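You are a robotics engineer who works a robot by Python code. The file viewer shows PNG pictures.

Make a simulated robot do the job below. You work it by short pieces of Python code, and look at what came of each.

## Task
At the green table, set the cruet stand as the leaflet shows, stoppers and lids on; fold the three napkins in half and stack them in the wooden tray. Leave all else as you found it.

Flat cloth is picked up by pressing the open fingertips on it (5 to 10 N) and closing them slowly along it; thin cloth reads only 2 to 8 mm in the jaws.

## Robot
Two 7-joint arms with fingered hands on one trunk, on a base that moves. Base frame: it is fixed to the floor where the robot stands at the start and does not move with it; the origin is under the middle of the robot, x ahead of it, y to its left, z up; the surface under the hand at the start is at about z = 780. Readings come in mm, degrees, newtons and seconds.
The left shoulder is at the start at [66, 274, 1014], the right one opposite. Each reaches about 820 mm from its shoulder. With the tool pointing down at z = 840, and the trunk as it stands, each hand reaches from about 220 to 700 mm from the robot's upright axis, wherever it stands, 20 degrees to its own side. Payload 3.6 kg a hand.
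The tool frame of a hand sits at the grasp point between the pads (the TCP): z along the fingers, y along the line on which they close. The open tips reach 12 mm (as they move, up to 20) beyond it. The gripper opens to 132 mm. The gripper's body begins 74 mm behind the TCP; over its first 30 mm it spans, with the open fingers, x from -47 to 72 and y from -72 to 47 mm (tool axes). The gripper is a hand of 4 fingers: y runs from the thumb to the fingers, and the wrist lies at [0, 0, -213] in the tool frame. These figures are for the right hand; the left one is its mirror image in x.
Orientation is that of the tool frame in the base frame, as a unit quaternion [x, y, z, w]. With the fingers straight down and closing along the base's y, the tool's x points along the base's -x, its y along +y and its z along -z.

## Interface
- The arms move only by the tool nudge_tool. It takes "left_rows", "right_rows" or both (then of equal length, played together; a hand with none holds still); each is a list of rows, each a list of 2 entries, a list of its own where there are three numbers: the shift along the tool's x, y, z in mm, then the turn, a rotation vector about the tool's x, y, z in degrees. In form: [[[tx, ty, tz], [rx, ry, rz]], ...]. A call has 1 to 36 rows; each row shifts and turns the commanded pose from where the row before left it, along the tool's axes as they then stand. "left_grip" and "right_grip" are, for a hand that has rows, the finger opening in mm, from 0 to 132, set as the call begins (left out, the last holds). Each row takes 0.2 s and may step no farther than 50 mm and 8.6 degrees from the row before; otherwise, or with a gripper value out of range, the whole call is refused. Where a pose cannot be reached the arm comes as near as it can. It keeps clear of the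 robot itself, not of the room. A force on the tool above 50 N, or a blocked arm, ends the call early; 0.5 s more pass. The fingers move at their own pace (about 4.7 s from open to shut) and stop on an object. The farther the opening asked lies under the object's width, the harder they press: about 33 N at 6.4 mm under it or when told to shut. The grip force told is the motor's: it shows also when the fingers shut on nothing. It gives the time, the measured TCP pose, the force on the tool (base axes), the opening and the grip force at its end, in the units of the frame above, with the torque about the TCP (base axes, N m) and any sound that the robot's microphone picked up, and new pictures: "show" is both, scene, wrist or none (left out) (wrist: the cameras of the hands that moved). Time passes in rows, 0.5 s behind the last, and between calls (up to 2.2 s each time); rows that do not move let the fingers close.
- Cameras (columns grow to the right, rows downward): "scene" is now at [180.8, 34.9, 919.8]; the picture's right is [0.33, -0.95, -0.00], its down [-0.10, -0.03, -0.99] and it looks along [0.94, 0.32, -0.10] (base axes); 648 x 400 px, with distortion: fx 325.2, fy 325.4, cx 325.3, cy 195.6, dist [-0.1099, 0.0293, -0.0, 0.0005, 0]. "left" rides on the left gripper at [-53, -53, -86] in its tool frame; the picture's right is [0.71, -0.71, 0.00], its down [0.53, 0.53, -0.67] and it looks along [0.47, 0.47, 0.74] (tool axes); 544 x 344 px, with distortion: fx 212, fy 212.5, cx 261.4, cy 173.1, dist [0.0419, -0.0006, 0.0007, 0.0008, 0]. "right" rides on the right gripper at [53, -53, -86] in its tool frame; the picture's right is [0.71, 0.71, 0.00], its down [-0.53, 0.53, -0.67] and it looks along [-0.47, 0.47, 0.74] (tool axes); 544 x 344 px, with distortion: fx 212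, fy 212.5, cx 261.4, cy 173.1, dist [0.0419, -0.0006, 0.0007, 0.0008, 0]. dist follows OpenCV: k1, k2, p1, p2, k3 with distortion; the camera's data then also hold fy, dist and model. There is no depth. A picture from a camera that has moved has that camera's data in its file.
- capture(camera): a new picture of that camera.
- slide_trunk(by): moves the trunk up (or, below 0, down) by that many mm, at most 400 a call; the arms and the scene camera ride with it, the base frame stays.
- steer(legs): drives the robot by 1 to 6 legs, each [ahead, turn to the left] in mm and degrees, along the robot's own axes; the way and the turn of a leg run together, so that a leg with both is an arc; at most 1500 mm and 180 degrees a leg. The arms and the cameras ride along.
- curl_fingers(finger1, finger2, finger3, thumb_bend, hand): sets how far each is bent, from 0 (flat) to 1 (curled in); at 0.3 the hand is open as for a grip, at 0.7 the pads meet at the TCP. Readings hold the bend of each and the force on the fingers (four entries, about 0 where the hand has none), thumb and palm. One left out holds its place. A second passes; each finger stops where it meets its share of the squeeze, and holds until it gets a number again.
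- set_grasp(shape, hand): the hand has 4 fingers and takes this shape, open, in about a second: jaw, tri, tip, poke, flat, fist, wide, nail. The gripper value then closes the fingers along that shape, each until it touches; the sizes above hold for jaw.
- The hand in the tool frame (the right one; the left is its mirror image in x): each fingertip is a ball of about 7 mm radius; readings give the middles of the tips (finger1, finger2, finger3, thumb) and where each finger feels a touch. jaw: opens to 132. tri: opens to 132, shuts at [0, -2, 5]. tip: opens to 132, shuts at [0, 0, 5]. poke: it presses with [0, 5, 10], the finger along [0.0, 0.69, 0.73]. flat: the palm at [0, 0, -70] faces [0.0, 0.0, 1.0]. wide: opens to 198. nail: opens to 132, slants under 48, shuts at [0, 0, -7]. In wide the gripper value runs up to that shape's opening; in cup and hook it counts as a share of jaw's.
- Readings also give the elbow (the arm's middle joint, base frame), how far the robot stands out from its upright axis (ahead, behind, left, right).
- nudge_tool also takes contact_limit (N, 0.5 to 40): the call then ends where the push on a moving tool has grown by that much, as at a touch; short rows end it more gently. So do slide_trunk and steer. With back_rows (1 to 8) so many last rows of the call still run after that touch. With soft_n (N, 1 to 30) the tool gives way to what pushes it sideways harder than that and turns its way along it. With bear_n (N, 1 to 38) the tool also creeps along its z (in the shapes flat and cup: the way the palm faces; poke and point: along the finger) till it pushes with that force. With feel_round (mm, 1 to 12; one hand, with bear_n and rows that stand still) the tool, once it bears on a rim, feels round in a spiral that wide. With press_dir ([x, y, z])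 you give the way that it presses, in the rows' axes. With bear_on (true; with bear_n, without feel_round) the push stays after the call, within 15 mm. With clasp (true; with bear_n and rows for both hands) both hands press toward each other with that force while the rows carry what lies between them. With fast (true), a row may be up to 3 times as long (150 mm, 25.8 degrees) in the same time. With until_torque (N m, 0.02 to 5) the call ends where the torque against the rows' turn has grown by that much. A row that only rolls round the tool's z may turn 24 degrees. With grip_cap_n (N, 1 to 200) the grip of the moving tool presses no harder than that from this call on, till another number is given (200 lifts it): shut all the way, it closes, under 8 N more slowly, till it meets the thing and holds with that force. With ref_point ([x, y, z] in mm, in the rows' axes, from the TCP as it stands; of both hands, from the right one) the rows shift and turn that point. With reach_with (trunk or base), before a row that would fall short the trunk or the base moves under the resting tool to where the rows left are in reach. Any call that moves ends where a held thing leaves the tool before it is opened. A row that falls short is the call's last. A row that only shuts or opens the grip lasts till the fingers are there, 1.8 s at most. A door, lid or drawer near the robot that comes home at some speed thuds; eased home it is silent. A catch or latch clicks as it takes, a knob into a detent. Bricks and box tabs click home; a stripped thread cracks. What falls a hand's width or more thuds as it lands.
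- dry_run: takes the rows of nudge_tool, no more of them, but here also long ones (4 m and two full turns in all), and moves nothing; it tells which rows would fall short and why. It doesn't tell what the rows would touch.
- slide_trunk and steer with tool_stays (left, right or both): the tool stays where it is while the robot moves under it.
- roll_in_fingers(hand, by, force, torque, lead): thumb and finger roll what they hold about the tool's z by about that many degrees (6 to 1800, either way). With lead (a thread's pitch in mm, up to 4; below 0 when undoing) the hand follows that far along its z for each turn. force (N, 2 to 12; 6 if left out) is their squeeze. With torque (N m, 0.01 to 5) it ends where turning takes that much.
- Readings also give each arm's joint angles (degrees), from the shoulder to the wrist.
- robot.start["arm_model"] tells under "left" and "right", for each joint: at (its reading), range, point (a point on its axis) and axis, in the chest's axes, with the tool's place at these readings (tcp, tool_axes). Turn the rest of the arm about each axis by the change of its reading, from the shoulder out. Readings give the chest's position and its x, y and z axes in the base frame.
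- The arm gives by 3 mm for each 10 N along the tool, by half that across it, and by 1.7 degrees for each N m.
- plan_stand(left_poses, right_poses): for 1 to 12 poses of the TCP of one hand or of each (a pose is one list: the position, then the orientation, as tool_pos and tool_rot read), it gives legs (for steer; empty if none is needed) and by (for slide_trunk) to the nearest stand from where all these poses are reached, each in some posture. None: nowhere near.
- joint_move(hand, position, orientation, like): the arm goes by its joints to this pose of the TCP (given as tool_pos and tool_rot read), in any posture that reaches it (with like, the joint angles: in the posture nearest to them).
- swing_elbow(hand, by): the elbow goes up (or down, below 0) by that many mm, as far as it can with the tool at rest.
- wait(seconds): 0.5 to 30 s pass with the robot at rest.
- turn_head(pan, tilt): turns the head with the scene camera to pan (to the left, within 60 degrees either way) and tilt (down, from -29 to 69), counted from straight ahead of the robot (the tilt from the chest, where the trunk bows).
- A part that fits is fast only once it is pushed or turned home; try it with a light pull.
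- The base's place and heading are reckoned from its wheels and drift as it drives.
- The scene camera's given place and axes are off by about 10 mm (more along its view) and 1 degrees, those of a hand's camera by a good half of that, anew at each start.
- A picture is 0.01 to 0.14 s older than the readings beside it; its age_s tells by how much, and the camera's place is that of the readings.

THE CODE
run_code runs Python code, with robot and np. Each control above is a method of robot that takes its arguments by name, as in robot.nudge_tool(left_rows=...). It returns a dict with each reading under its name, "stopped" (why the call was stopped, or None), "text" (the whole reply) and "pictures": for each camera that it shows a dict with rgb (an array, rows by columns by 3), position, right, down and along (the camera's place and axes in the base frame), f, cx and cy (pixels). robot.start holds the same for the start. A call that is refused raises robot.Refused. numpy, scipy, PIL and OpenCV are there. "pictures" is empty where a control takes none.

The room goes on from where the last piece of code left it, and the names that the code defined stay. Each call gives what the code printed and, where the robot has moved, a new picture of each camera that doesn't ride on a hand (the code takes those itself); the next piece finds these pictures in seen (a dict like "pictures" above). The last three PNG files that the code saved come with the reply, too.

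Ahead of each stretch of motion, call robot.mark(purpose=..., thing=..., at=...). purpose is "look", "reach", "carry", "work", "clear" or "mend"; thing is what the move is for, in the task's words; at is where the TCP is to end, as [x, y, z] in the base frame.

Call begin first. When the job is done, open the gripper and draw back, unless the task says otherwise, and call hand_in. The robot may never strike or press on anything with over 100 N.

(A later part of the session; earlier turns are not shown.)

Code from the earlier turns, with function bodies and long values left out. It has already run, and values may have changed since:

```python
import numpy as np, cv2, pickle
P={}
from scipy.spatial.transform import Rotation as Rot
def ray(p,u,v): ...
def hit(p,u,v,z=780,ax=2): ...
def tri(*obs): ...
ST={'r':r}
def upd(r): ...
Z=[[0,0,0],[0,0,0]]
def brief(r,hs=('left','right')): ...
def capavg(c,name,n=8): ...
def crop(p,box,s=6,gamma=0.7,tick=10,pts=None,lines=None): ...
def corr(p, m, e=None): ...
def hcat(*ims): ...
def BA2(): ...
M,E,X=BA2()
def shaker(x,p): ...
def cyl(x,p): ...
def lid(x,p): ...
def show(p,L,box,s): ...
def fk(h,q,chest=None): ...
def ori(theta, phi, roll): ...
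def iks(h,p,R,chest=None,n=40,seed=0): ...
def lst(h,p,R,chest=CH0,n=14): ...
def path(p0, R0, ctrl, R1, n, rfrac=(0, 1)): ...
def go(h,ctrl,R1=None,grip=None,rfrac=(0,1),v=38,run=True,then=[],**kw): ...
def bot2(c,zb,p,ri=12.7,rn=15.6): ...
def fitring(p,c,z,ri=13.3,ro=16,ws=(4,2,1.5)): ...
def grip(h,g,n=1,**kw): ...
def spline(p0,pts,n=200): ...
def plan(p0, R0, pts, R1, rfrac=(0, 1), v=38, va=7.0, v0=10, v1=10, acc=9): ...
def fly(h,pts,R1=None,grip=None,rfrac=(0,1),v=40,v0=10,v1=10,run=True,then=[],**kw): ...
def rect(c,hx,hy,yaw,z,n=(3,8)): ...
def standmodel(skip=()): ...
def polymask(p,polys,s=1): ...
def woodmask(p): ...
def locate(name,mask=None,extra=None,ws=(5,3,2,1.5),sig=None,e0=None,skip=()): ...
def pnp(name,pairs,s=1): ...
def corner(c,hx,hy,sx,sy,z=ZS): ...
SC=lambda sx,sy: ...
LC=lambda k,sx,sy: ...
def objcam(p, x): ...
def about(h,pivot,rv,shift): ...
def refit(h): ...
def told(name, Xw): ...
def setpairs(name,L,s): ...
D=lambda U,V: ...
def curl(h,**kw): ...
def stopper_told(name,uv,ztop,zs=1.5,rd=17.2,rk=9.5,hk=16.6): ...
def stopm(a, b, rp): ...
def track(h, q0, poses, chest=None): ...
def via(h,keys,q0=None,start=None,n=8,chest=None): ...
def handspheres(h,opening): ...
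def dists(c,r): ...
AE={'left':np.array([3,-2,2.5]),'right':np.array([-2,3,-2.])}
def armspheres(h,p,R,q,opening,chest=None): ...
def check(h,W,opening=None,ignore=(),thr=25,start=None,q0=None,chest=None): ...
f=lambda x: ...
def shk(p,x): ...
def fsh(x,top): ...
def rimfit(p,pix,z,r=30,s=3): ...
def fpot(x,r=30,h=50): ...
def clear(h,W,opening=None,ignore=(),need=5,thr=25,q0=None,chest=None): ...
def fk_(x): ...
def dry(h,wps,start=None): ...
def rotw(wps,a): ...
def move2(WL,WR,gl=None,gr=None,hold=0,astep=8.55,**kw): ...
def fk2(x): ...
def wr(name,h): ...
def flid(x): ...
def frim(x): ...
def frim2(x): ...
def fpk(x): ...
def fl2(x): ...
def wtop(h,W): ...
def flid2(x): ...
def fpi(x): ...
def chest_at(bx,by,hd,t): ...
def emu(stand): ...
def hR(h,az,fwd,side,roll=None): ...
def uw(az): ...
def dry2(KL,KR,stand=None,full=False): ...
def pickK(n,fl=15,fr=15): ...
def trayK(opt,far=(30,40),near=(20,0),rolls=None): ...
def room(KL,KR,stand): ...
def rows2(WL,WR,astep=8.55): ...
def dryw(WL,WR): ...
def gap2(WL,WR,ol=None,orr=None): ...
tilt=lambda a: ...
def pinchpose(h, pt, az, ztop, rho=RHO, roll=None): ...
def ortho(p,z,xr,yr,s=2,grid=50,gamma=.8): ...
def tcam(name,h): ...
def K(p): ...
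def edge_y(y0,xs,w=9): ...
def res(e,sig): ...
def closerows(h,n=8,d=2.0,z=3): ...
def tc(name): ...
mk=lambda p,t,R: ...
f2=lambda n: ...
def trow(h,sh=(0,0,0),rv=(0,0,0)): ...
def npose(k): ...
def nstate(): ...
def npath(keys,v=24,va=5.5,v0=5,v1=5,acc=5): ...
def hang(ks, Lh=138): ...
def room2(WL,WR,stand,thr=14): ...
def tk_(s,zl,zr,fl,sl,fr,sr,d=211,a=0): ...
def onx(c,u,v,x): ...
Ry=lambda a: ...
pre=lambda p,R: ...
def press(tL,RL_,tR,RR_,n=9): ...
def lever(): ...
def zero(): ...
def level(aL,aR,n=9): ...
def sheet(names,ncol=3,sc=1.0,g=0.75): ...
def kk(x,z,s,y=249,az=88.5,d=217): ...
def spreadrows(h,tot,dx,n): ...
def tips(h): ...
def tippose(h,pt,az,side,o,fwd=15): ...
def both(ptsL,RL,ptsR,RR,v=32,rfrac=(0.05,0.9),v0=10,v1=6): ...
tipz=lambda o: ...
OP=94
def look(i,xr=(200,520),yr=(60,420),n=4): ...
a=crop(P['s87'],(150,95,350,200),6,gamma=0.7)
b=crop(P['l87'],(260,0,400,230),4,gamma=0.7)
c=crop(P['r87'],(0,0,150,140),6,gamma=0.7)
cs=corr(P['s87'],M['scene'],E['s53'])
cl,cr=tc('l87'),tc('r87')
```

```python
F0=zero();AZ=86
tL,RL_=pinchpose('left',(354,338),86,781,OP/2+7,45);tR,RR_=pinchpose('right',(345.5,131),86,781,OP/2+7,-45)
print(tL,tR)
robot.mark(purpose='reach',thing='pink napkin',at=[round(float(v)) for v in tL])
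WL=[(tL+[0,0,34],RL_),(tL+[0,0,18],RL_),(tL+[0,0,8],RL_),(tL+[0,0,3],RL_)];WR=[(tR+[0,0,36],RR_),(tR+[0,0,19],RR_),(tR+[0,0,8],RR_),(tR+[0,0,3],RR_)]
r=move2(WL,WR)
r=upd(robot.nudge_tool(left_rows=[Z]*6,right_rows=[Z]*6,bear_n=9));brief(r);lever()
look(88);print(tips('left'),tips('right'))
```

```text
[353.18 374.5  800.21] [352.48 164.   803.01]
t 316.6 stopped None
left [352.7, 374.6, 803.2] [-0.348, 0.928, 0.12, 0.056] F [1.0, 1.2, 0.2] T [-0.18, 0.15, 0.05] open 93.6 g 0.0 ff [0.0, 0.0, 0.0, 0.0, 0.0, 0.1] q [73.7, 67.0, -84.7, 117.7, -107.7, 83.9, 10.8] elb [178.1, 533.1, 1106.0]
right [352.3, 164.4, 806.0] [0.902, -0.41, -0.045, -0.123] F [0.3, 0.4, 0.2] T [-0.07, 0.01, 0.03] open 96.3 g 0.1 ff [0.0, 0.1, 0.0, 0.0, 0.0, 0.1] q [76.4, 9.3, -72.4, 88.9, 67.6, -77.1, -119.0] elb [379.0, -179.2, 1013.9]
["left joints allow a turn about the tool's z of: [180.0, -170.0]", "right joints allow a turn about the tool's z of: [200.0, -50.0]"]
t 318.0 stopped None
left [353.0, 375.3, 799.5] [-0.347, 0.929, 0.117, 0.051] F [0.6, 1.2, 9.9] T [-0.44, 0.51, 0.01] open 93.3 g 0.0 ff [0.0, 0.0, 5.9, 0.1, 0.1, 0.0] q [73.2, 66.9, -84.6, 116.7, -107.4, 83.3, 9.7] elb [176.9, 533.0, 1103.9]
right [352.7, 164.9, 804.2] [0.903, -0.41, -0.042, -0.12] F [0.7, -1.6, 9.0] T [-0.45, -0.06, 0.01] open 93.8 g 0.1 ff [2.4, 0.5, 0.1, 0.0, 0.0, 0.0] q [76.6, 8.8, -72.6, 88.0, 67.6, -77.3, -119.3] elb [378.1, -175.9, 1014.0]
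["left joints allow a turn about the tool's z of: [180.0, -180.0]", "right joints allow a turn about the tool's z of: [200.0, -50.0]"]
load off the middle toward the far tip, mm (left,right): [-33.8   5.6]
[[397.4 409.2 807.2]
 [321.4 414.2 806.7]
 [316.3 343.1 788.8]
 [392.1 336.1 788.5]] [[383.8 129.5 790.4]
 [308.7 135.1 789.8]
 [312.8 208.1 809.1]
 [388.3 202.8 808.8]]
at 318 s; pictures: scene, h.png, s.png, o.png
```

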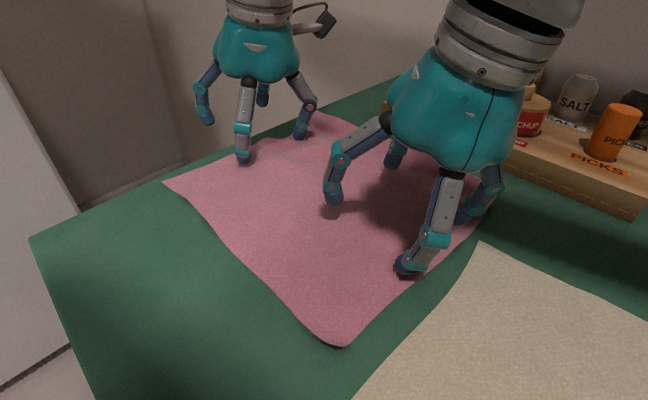

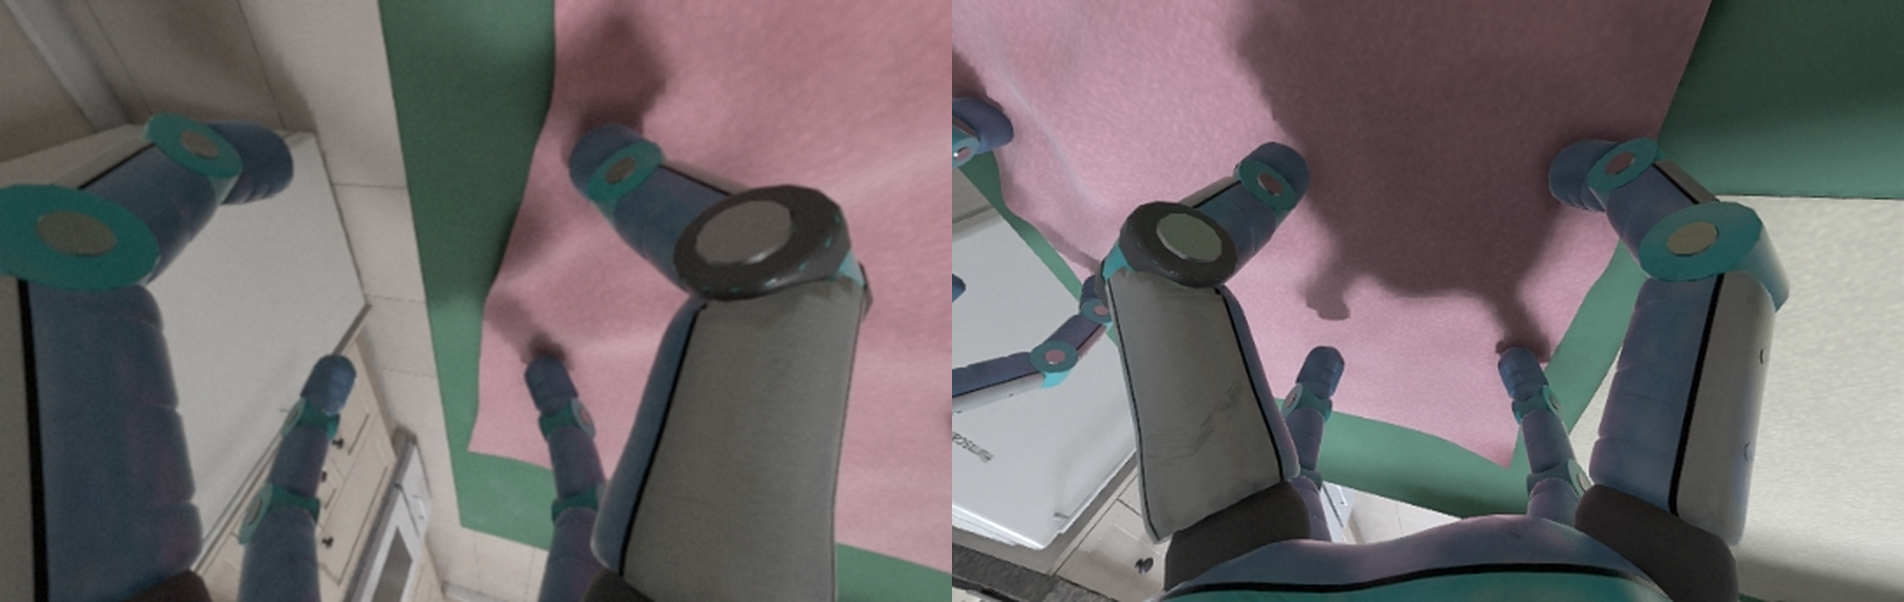

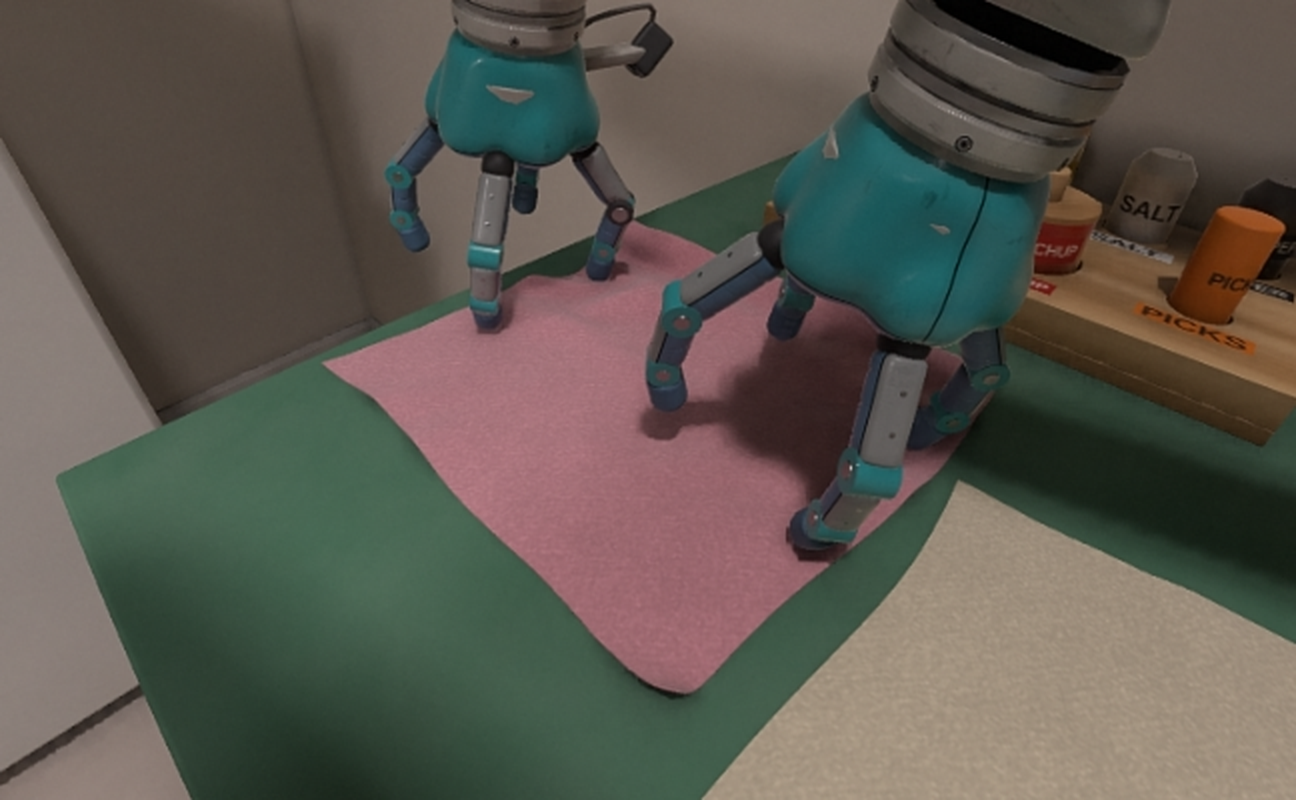

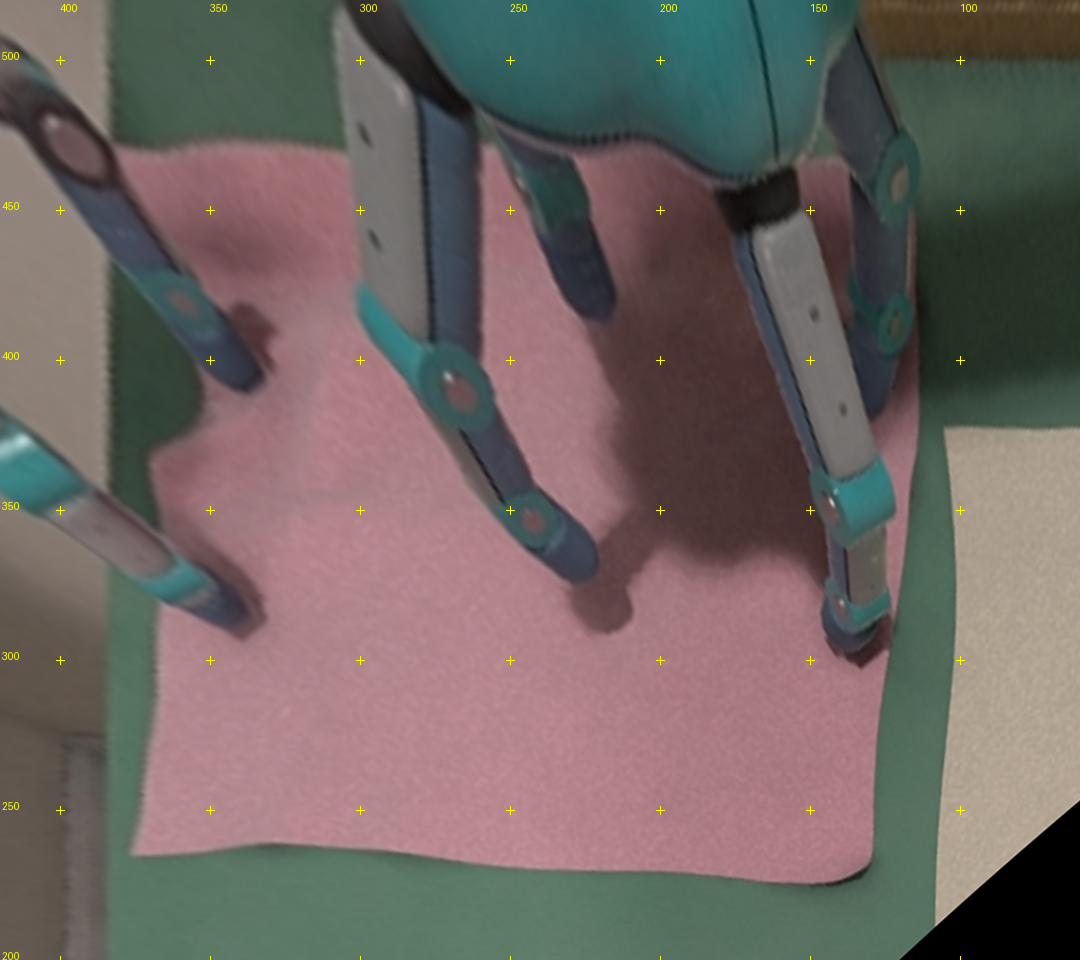

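```python
robot.mark(purpose='reach',thing='pink napkin',at=[353,375,799])
level(0.9,0);print(tips('left'))
```

```text
t 319.3 stopped None
left [353.2, 375.3, 799.4] [-0.347, 0.929, 0.118, 0.047] F [0.8, 1.8, 9.8] T [-0.4, 0.27, -0.02] open 93.5 g 0.1 ff [0.0, 0.0, 3.8, 0.0, 0.4, 0.0] q [73.2, 66.7, -84.6, 116.3, -106.9, 83.4, 9.2] elb [178.1, 533.0, 1103.0]
right [352.8, 164.8, 805.0] [0.903, -0.411, -0.04, -0.12] F [0.9, -2.2, 9.6] T [-0.51, -0.02, 0.0] open 95.2 g 0.0 ff [2.5, 0.7, 0.1, 0.0, 0.0, 0.1] q [76.7, 8.7, -72.6, 88.1, 67.5, -77.5, -119.0] elb [378.0, -174.9, 1015.0]
["left joints allow a turn about the tool's z of: [180.0, -180.0]", "right joints allow a turn about the tool's z of: [200.0, -50.0]"]
load off the middle toward the far tip, mm (left,right): [-9.9  1.4]
[[397.6 409.2 806.7]
 [321.6 414.2 806.9]
 [316.4 343.1 789.1]
 [392.2 336.1 788.2]]
at 319 s; pictures: scene
```

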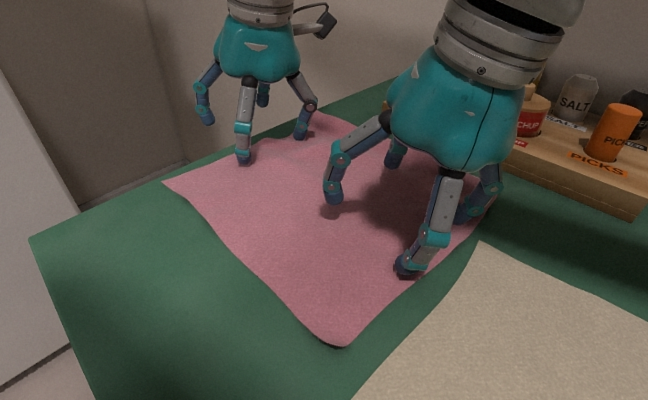

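```python
robot.mark(purpose='work',thing='pink napkin',at=[351,344,792])
r=upd(robot.nudge_tool(left_rows=closerows('left',18,1.8,5),right_rows=closerows('right',18,1.8,5),left_grip=0,right_grip=0,bear_n=9,grip_cap_n=20));brief(r)
look(89);print(tips('left'),tips('right'),nstate())
```

```text
t 324.4 stopped None
left [353.1, 344.7, 793.8] [-0.348, 0.928, 0.121, 0.05] F [2.2, 1.9, 4.7] T [-0.13, 0.12, 0.04] open 19.1 g 19.6 ff [0.0, 0.0, 0.1, 0.0, 0.0, 0.1] q [73.5, 61.8, -84.6, 117.0, -108.1, 85.6, 14.7] elb [198.1, 518.0, 1093.2]
right [349.0, 135.6, 796.6] [0.902, -0.41, -0.045, -0.125] F [0.5, 0.7, 6.6] T [0.0, 0.02, 0.03] open 0.0 g 19.9 ff [0.0, 0.0, 0.0, 0.0, 0.2, 0.0] q [73.9, 14.0, -73.5, 95.6, 66.1, -76.8, -117.3] elb [384.0, -207.0, 1007.1]
["left joints allow a turn about the tool's z of: [190.0, -160.0]", "right joints allow a turn about the tool's z of: [210.0, -60.0]"]
[[360.3 348.7 789. ]
 [369.5 328.  798.7]
 [354.7 345.3 788.3]
 [374.2 325.2 789.1]] [[351.2 131.  793.3]
 [340.1 134.6 794.3]
 [342.  142.9 789. ]
 [348.1 143.1 791. ]] [350.55 242.73  86.71 205.92 790.54 790.55  15.05   0.37  15.27  -0.37]
at 328 s; pictures: scene, h.png, s.png, o.png
```

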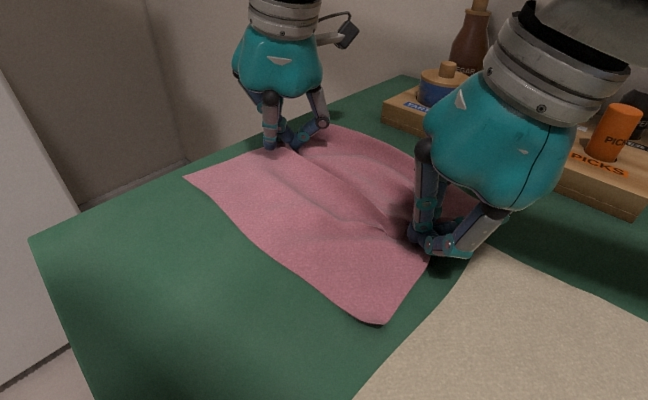

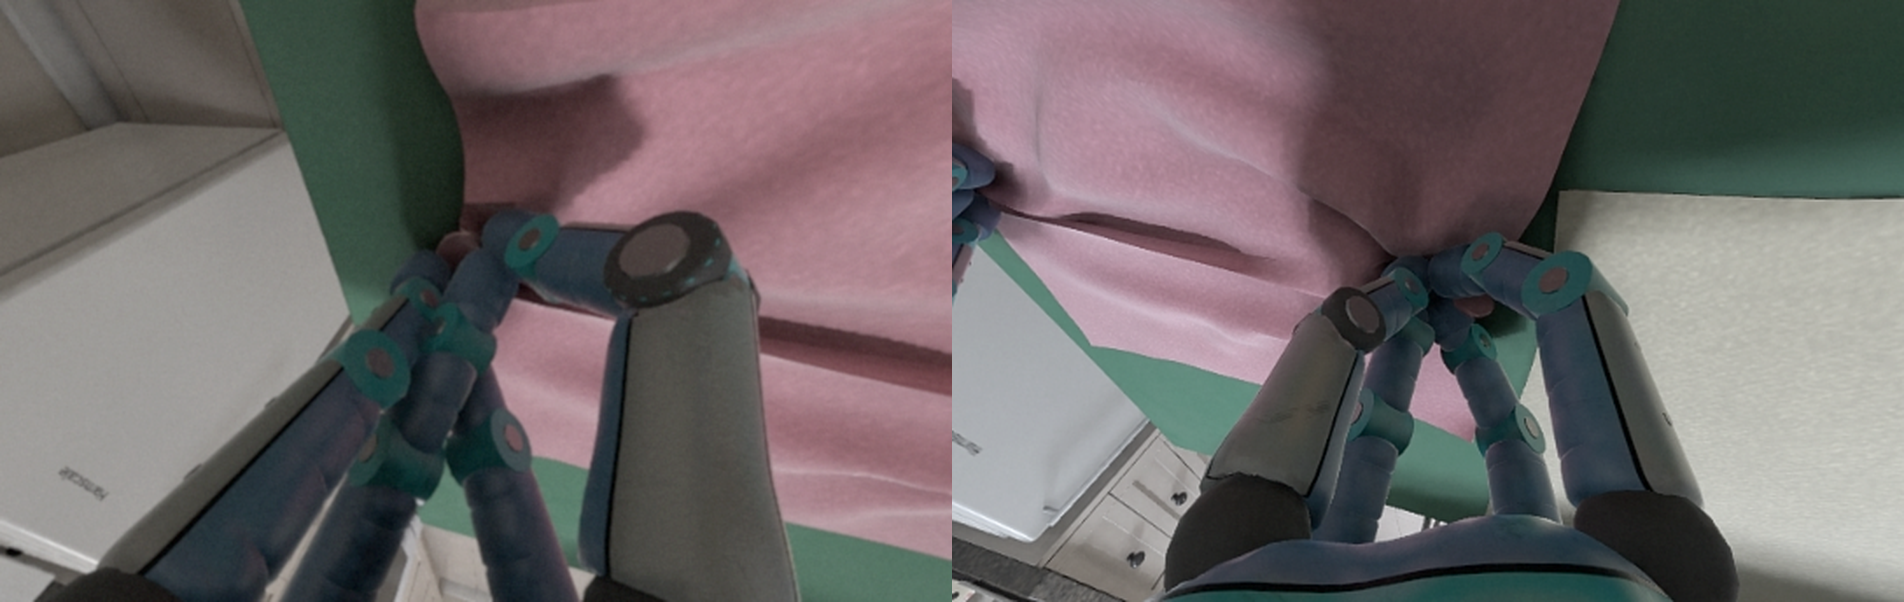

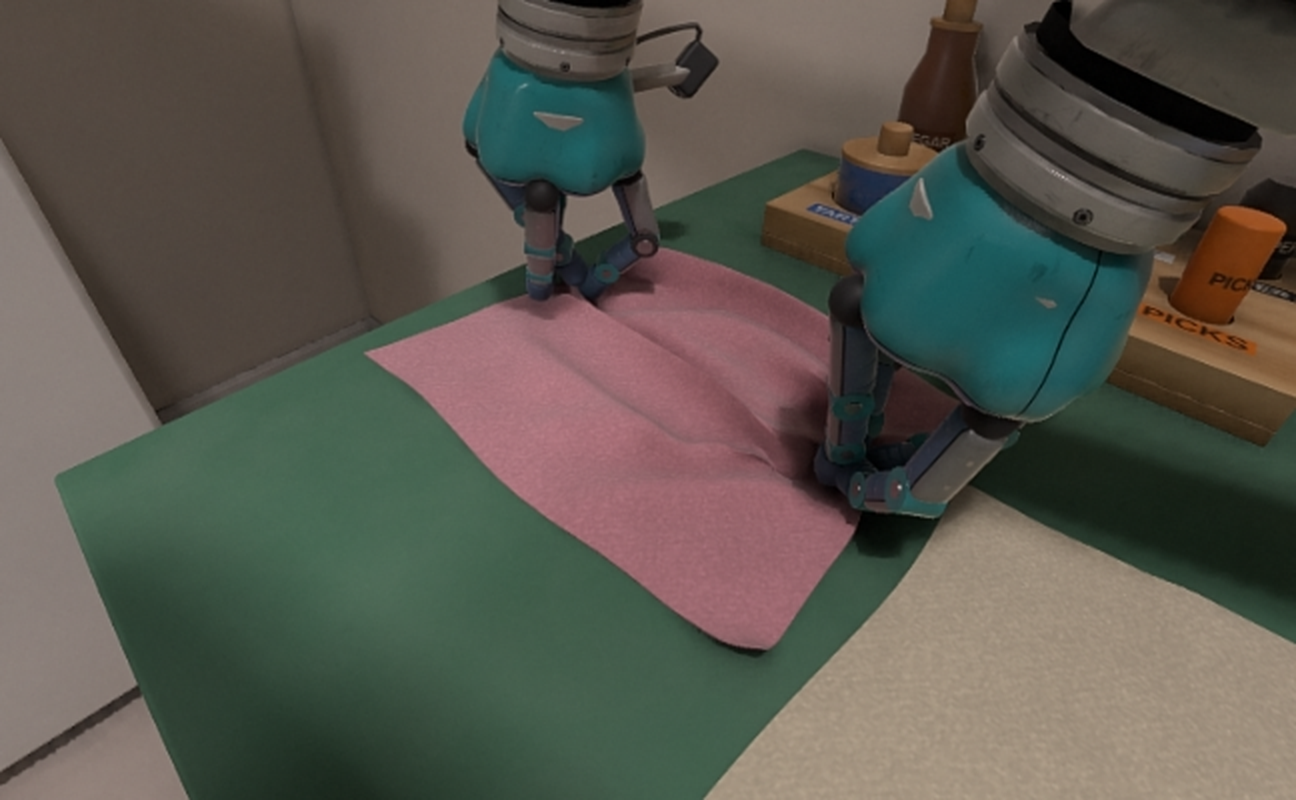

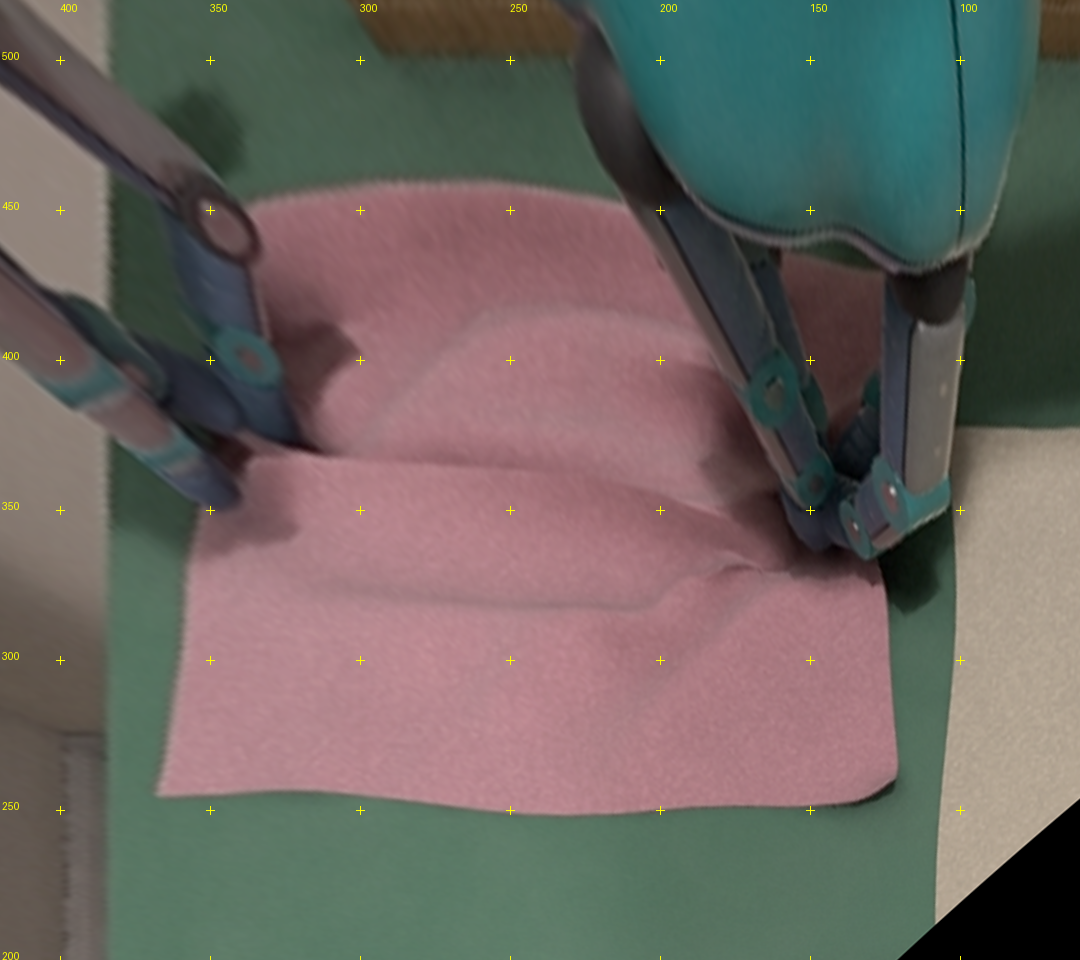

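```python
c=robot.capture(camera='left');print(c['text'][:1500])
capavg('scene','s90',5);capavg('left','l90',5);capavg('right','r90',5)
hcat(crop(P['l90'],(200,90,360,230),6,gamma=0.5),crop(P['r90'],(180,90,340,230),6,gamma=0.5)).save('a.png')
hcat(crop(P['s90'],(240,100,340,175),9,gamma=0.55),crop(P['r90'],(0,70,80,145),9,gamma=0.55)).save('b.png')
```

```text
taken
at 336 s; pictures: a.png, b.png
```

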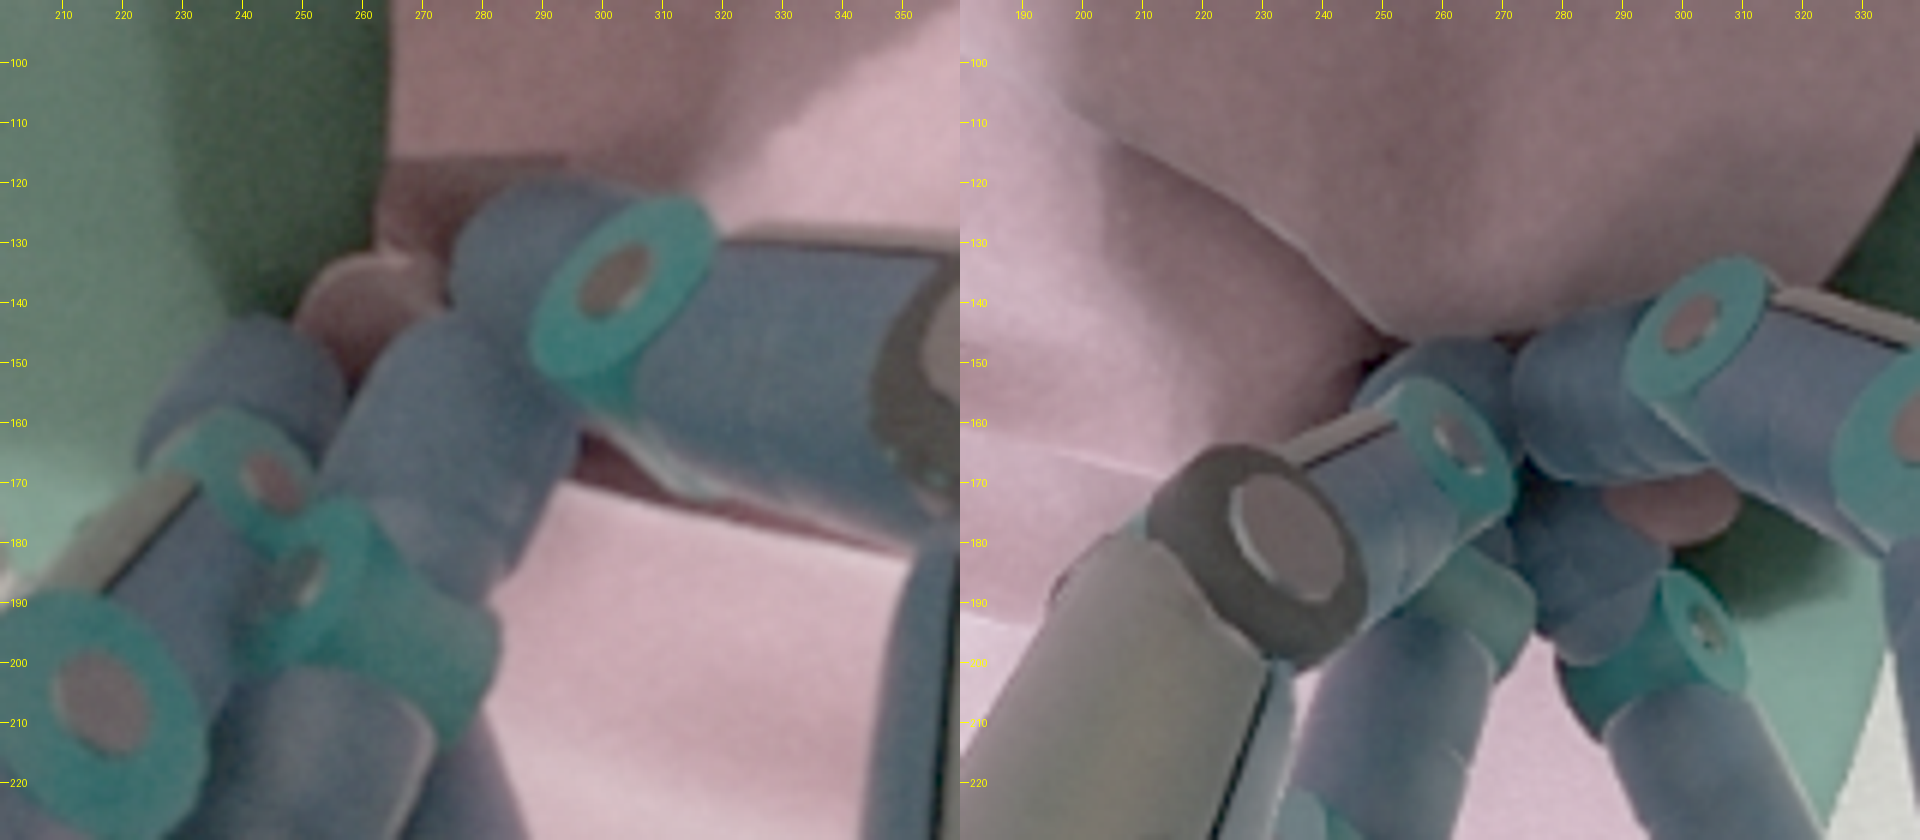

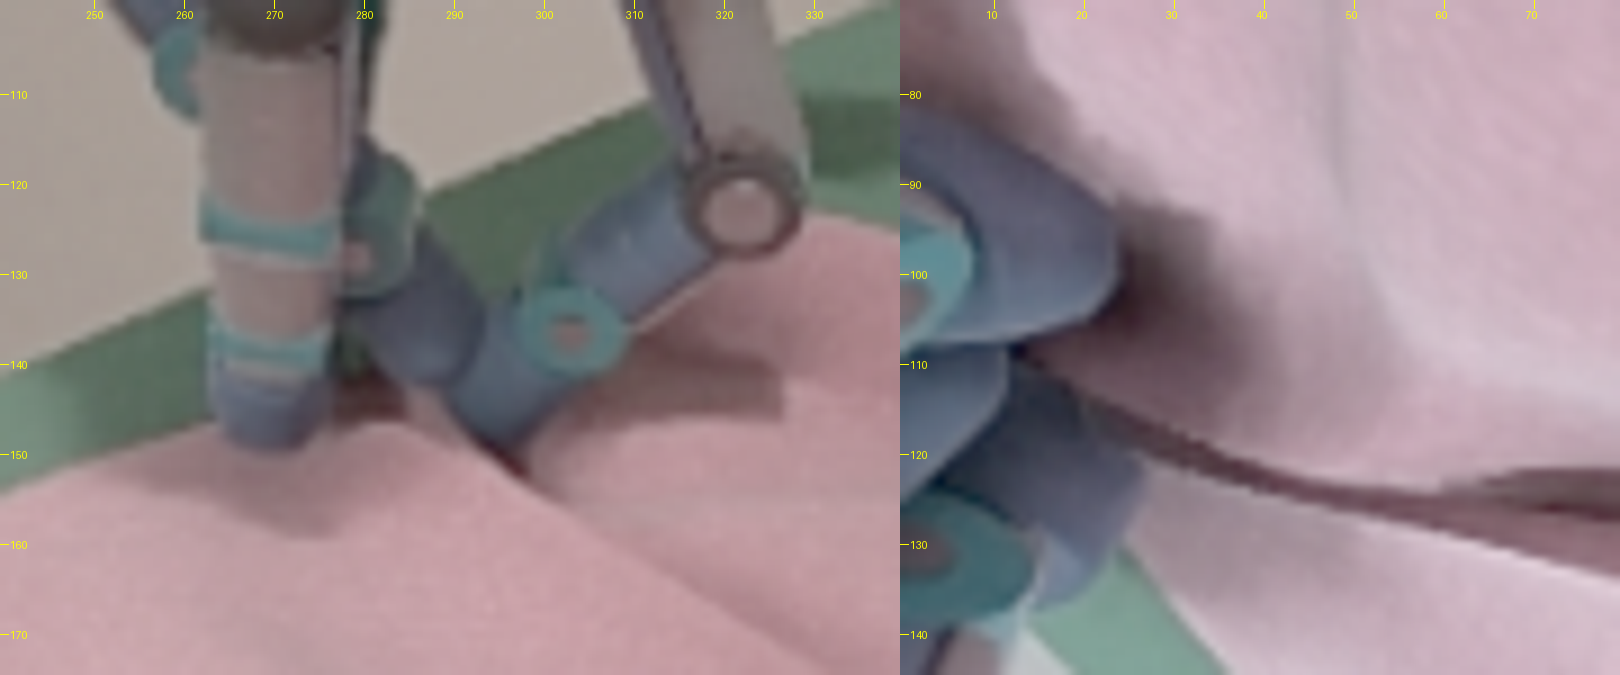

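```python
cs=corr(P['s90'],M['scene'],E['s53']);cl,cr=tc('l90'),tc('r90')
def planeof(c,a,b):
    o,d1=ray(c,*a);_,d2=ray(c,*b);n=np.cross(d1,d2);return o,n/np.linalg.norm(n)
def onplane(c,u,v,pl):
    o,d=ray(c,u,v);return (o+d*((pl[0]-o)@pl[1])/(d@pl[1])).round(1)
pl_=planeof(cl,(293,170),(350,183))
print([onplane(cs,u,v,pl_) for u,v in[(285,147),(292,151),(300,156),(315,165),(330,175)]])
pl_=planeof(cr,(30,120),(75,133))
print([onplane(cs,u,v,pl_) for u,v in[(285,147),(292,151),(300,156),(315,165),(330,175)]])
hcat(crop(P['l90'],(230,60,544,300),3,gamma=0.6,tick=20),crop(P['r90'],(0,20,330,260),3,gamma=0.6,tick=20)).save('a.png')
crop(P['s90'],(240,110,480,290),6,gamma=0.7,tick=20).save('b.png')
```

```text
[array([356.4, 319.7, 791.3]), array([355.1, 306.9, 791.9]), array([353.5, 292.8, 792.3]), array([350.8, 268.4, 793.3]), array([347.8, 245.6, 793.5])]
[array([355.8, 319. , 791.8]), array([354.3, 306. , 792.7]), array([352.3, 291.6, 793.4]), array([349.2, 266.8, 794.8]), array([345.6, 243.7, 795.5])]
at 336 s; pictures: a.png, b.png
```

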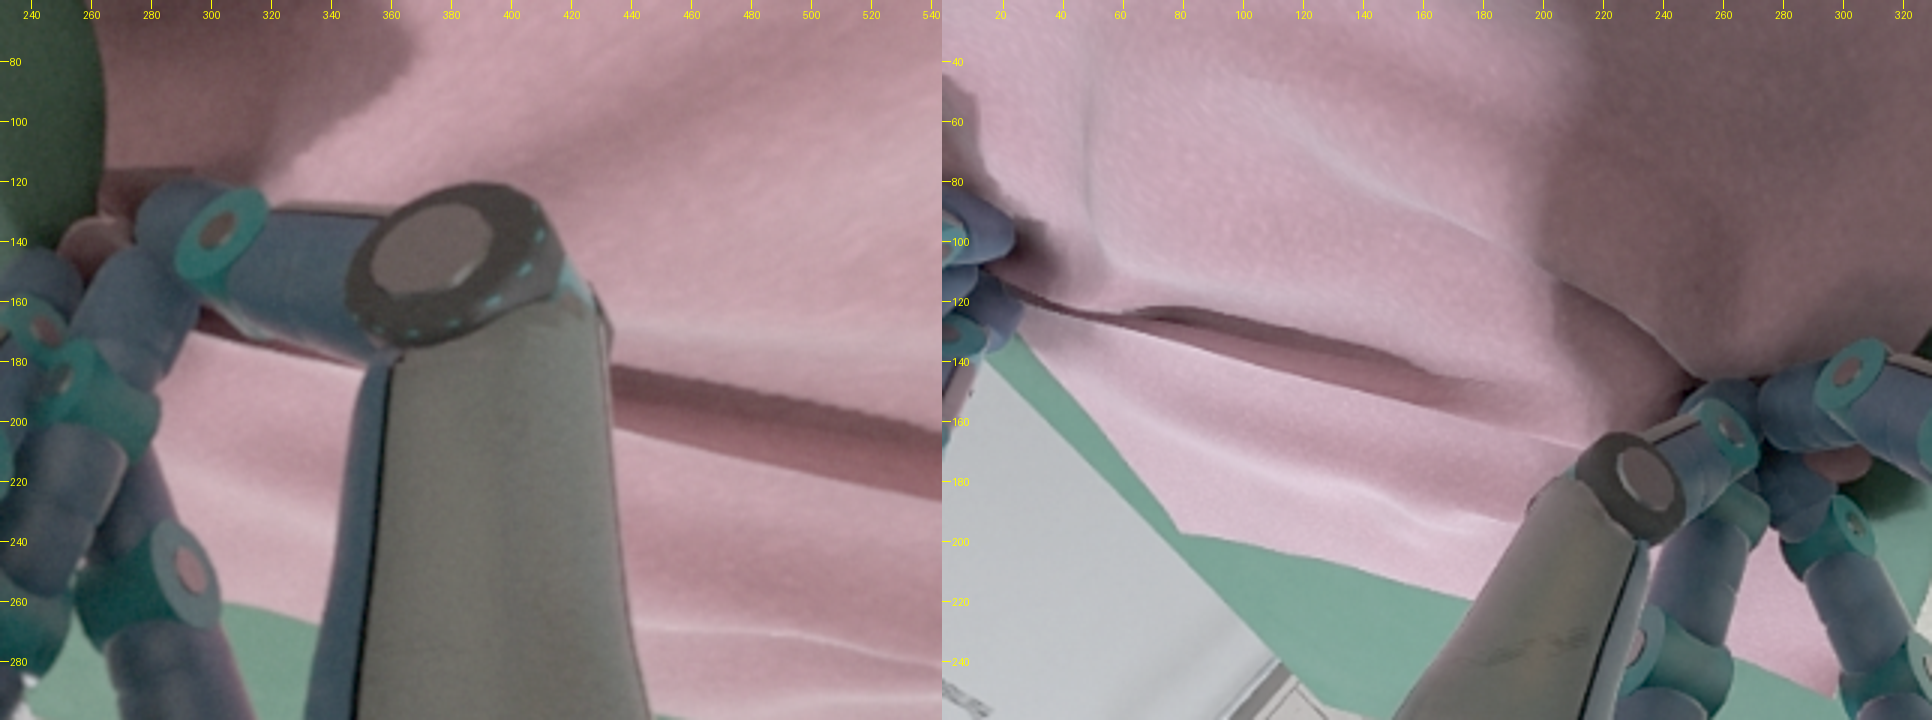

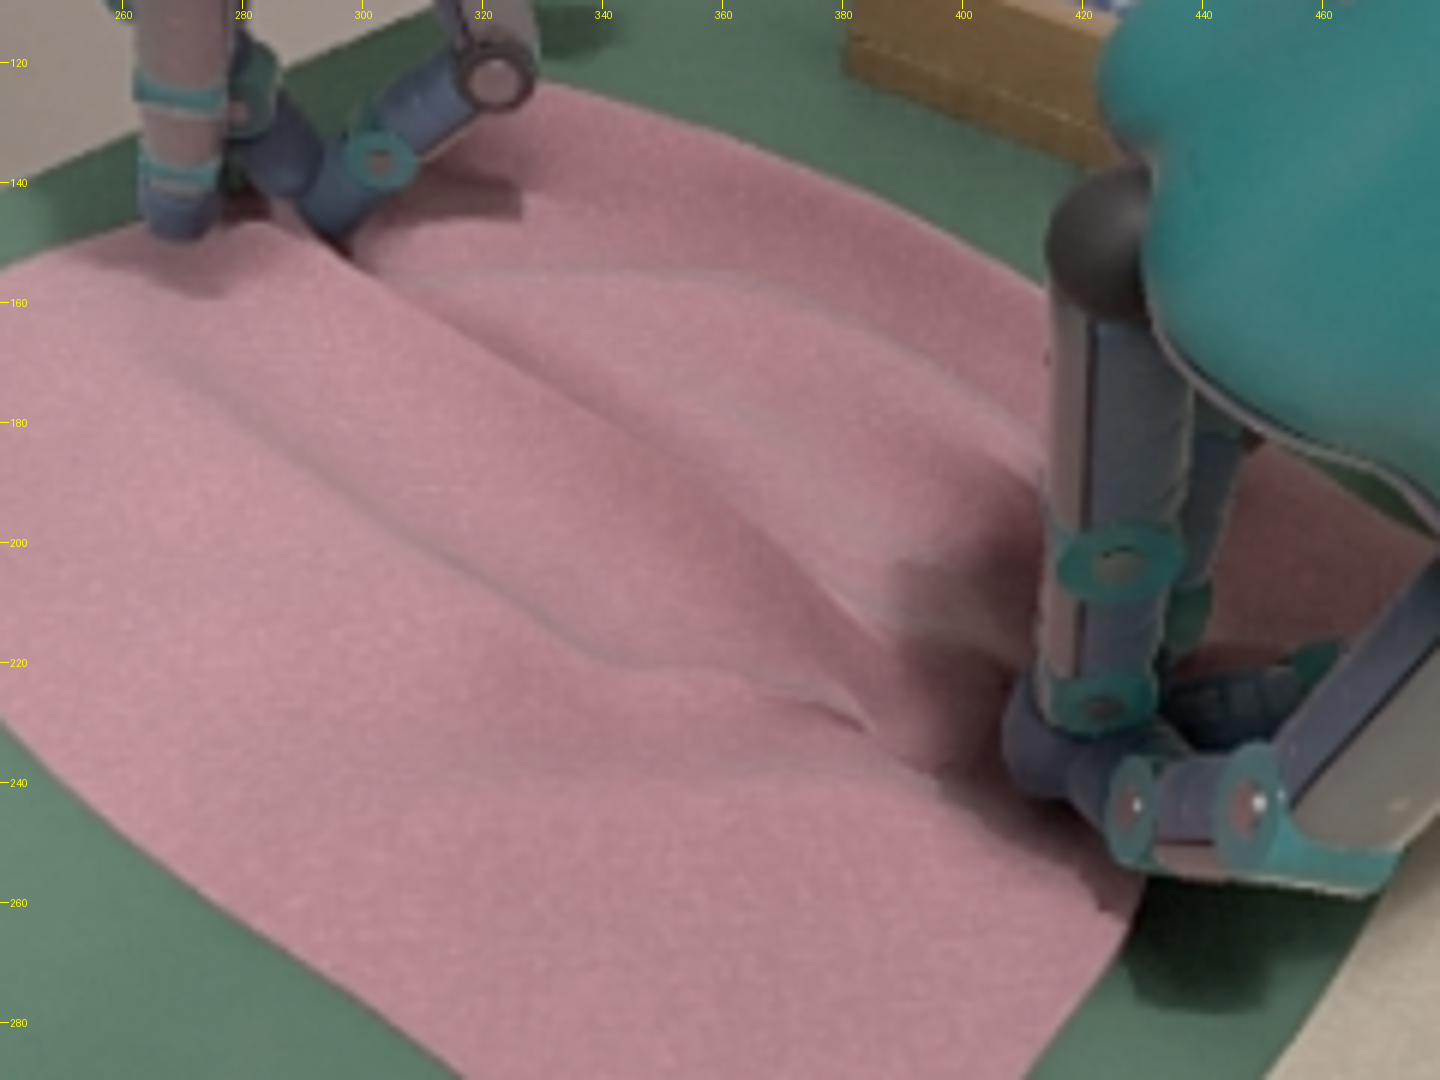

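```python
robot.mark(purpose='carry',thing='pink napkin',at=[352,346,829])
st=[2,4,6,8,8,7]
r=upd(robot.nudge_tool(left_rows=[trow('left',(0,s*.04,s)) for s in st],right_rows=[trow('right',(0,-s*.02,s)) for s in st]));brief(r)
look(91,None);print(tips('left'),tips('right'),nstate())
```

```text
t 337.6 stopped None
left [352.4, 345.9, 826.9] [-0.347, 0.929, 0.121, 0.048] F [1.0, 1.0, 0.1] T [-0.15, 0.15, 0.05] open 17.4 g 9.2 ff [0.0, 0.0, 0.0, 0.0, 0.0, 0.0] q [76.4, 64.1, -82.3, 119.1, -103.8, 88.4, 13.9] elb [194.0, 522.2, 1111.0]
right [349.5, 133.7, 828.5] [0.903, -0.41, -0.045, -0.123] F [0.6, 0.2, -0.1] T [-0.03, 0.08, 0.04] open 0.0 g 8.8 ff [0.0, 0.0, 0.0, 0.0, 0.1, 0.1] q [76.6, 15.1, -70.8, 97.8, 69.2, -79.8, -116.2] elb [389.8, -206.8, 1023.9]
["left joints allow a turn about the tool's z of: [190.0, -160.0]", "right joints allow a turn about the tool's z of: [230.0, -60.0]"]
[[359.7 351.3 822.6]
 [369.2 329.7 830.6]
 [354.1 345.1 822.5]
 [372.5 327.3 822.4]] [[354.  127.9 823.6]
 [339.6 132.5 825. ]
 [341.5 142.8 821.8]
 [348.6 141.2 822.8]] [350.44 242.36  87.09 208.97 823.64 822.44  14.95   0.47  15.04  -0.38]
at 342 s; pictures: scene, h.png, s.png
```

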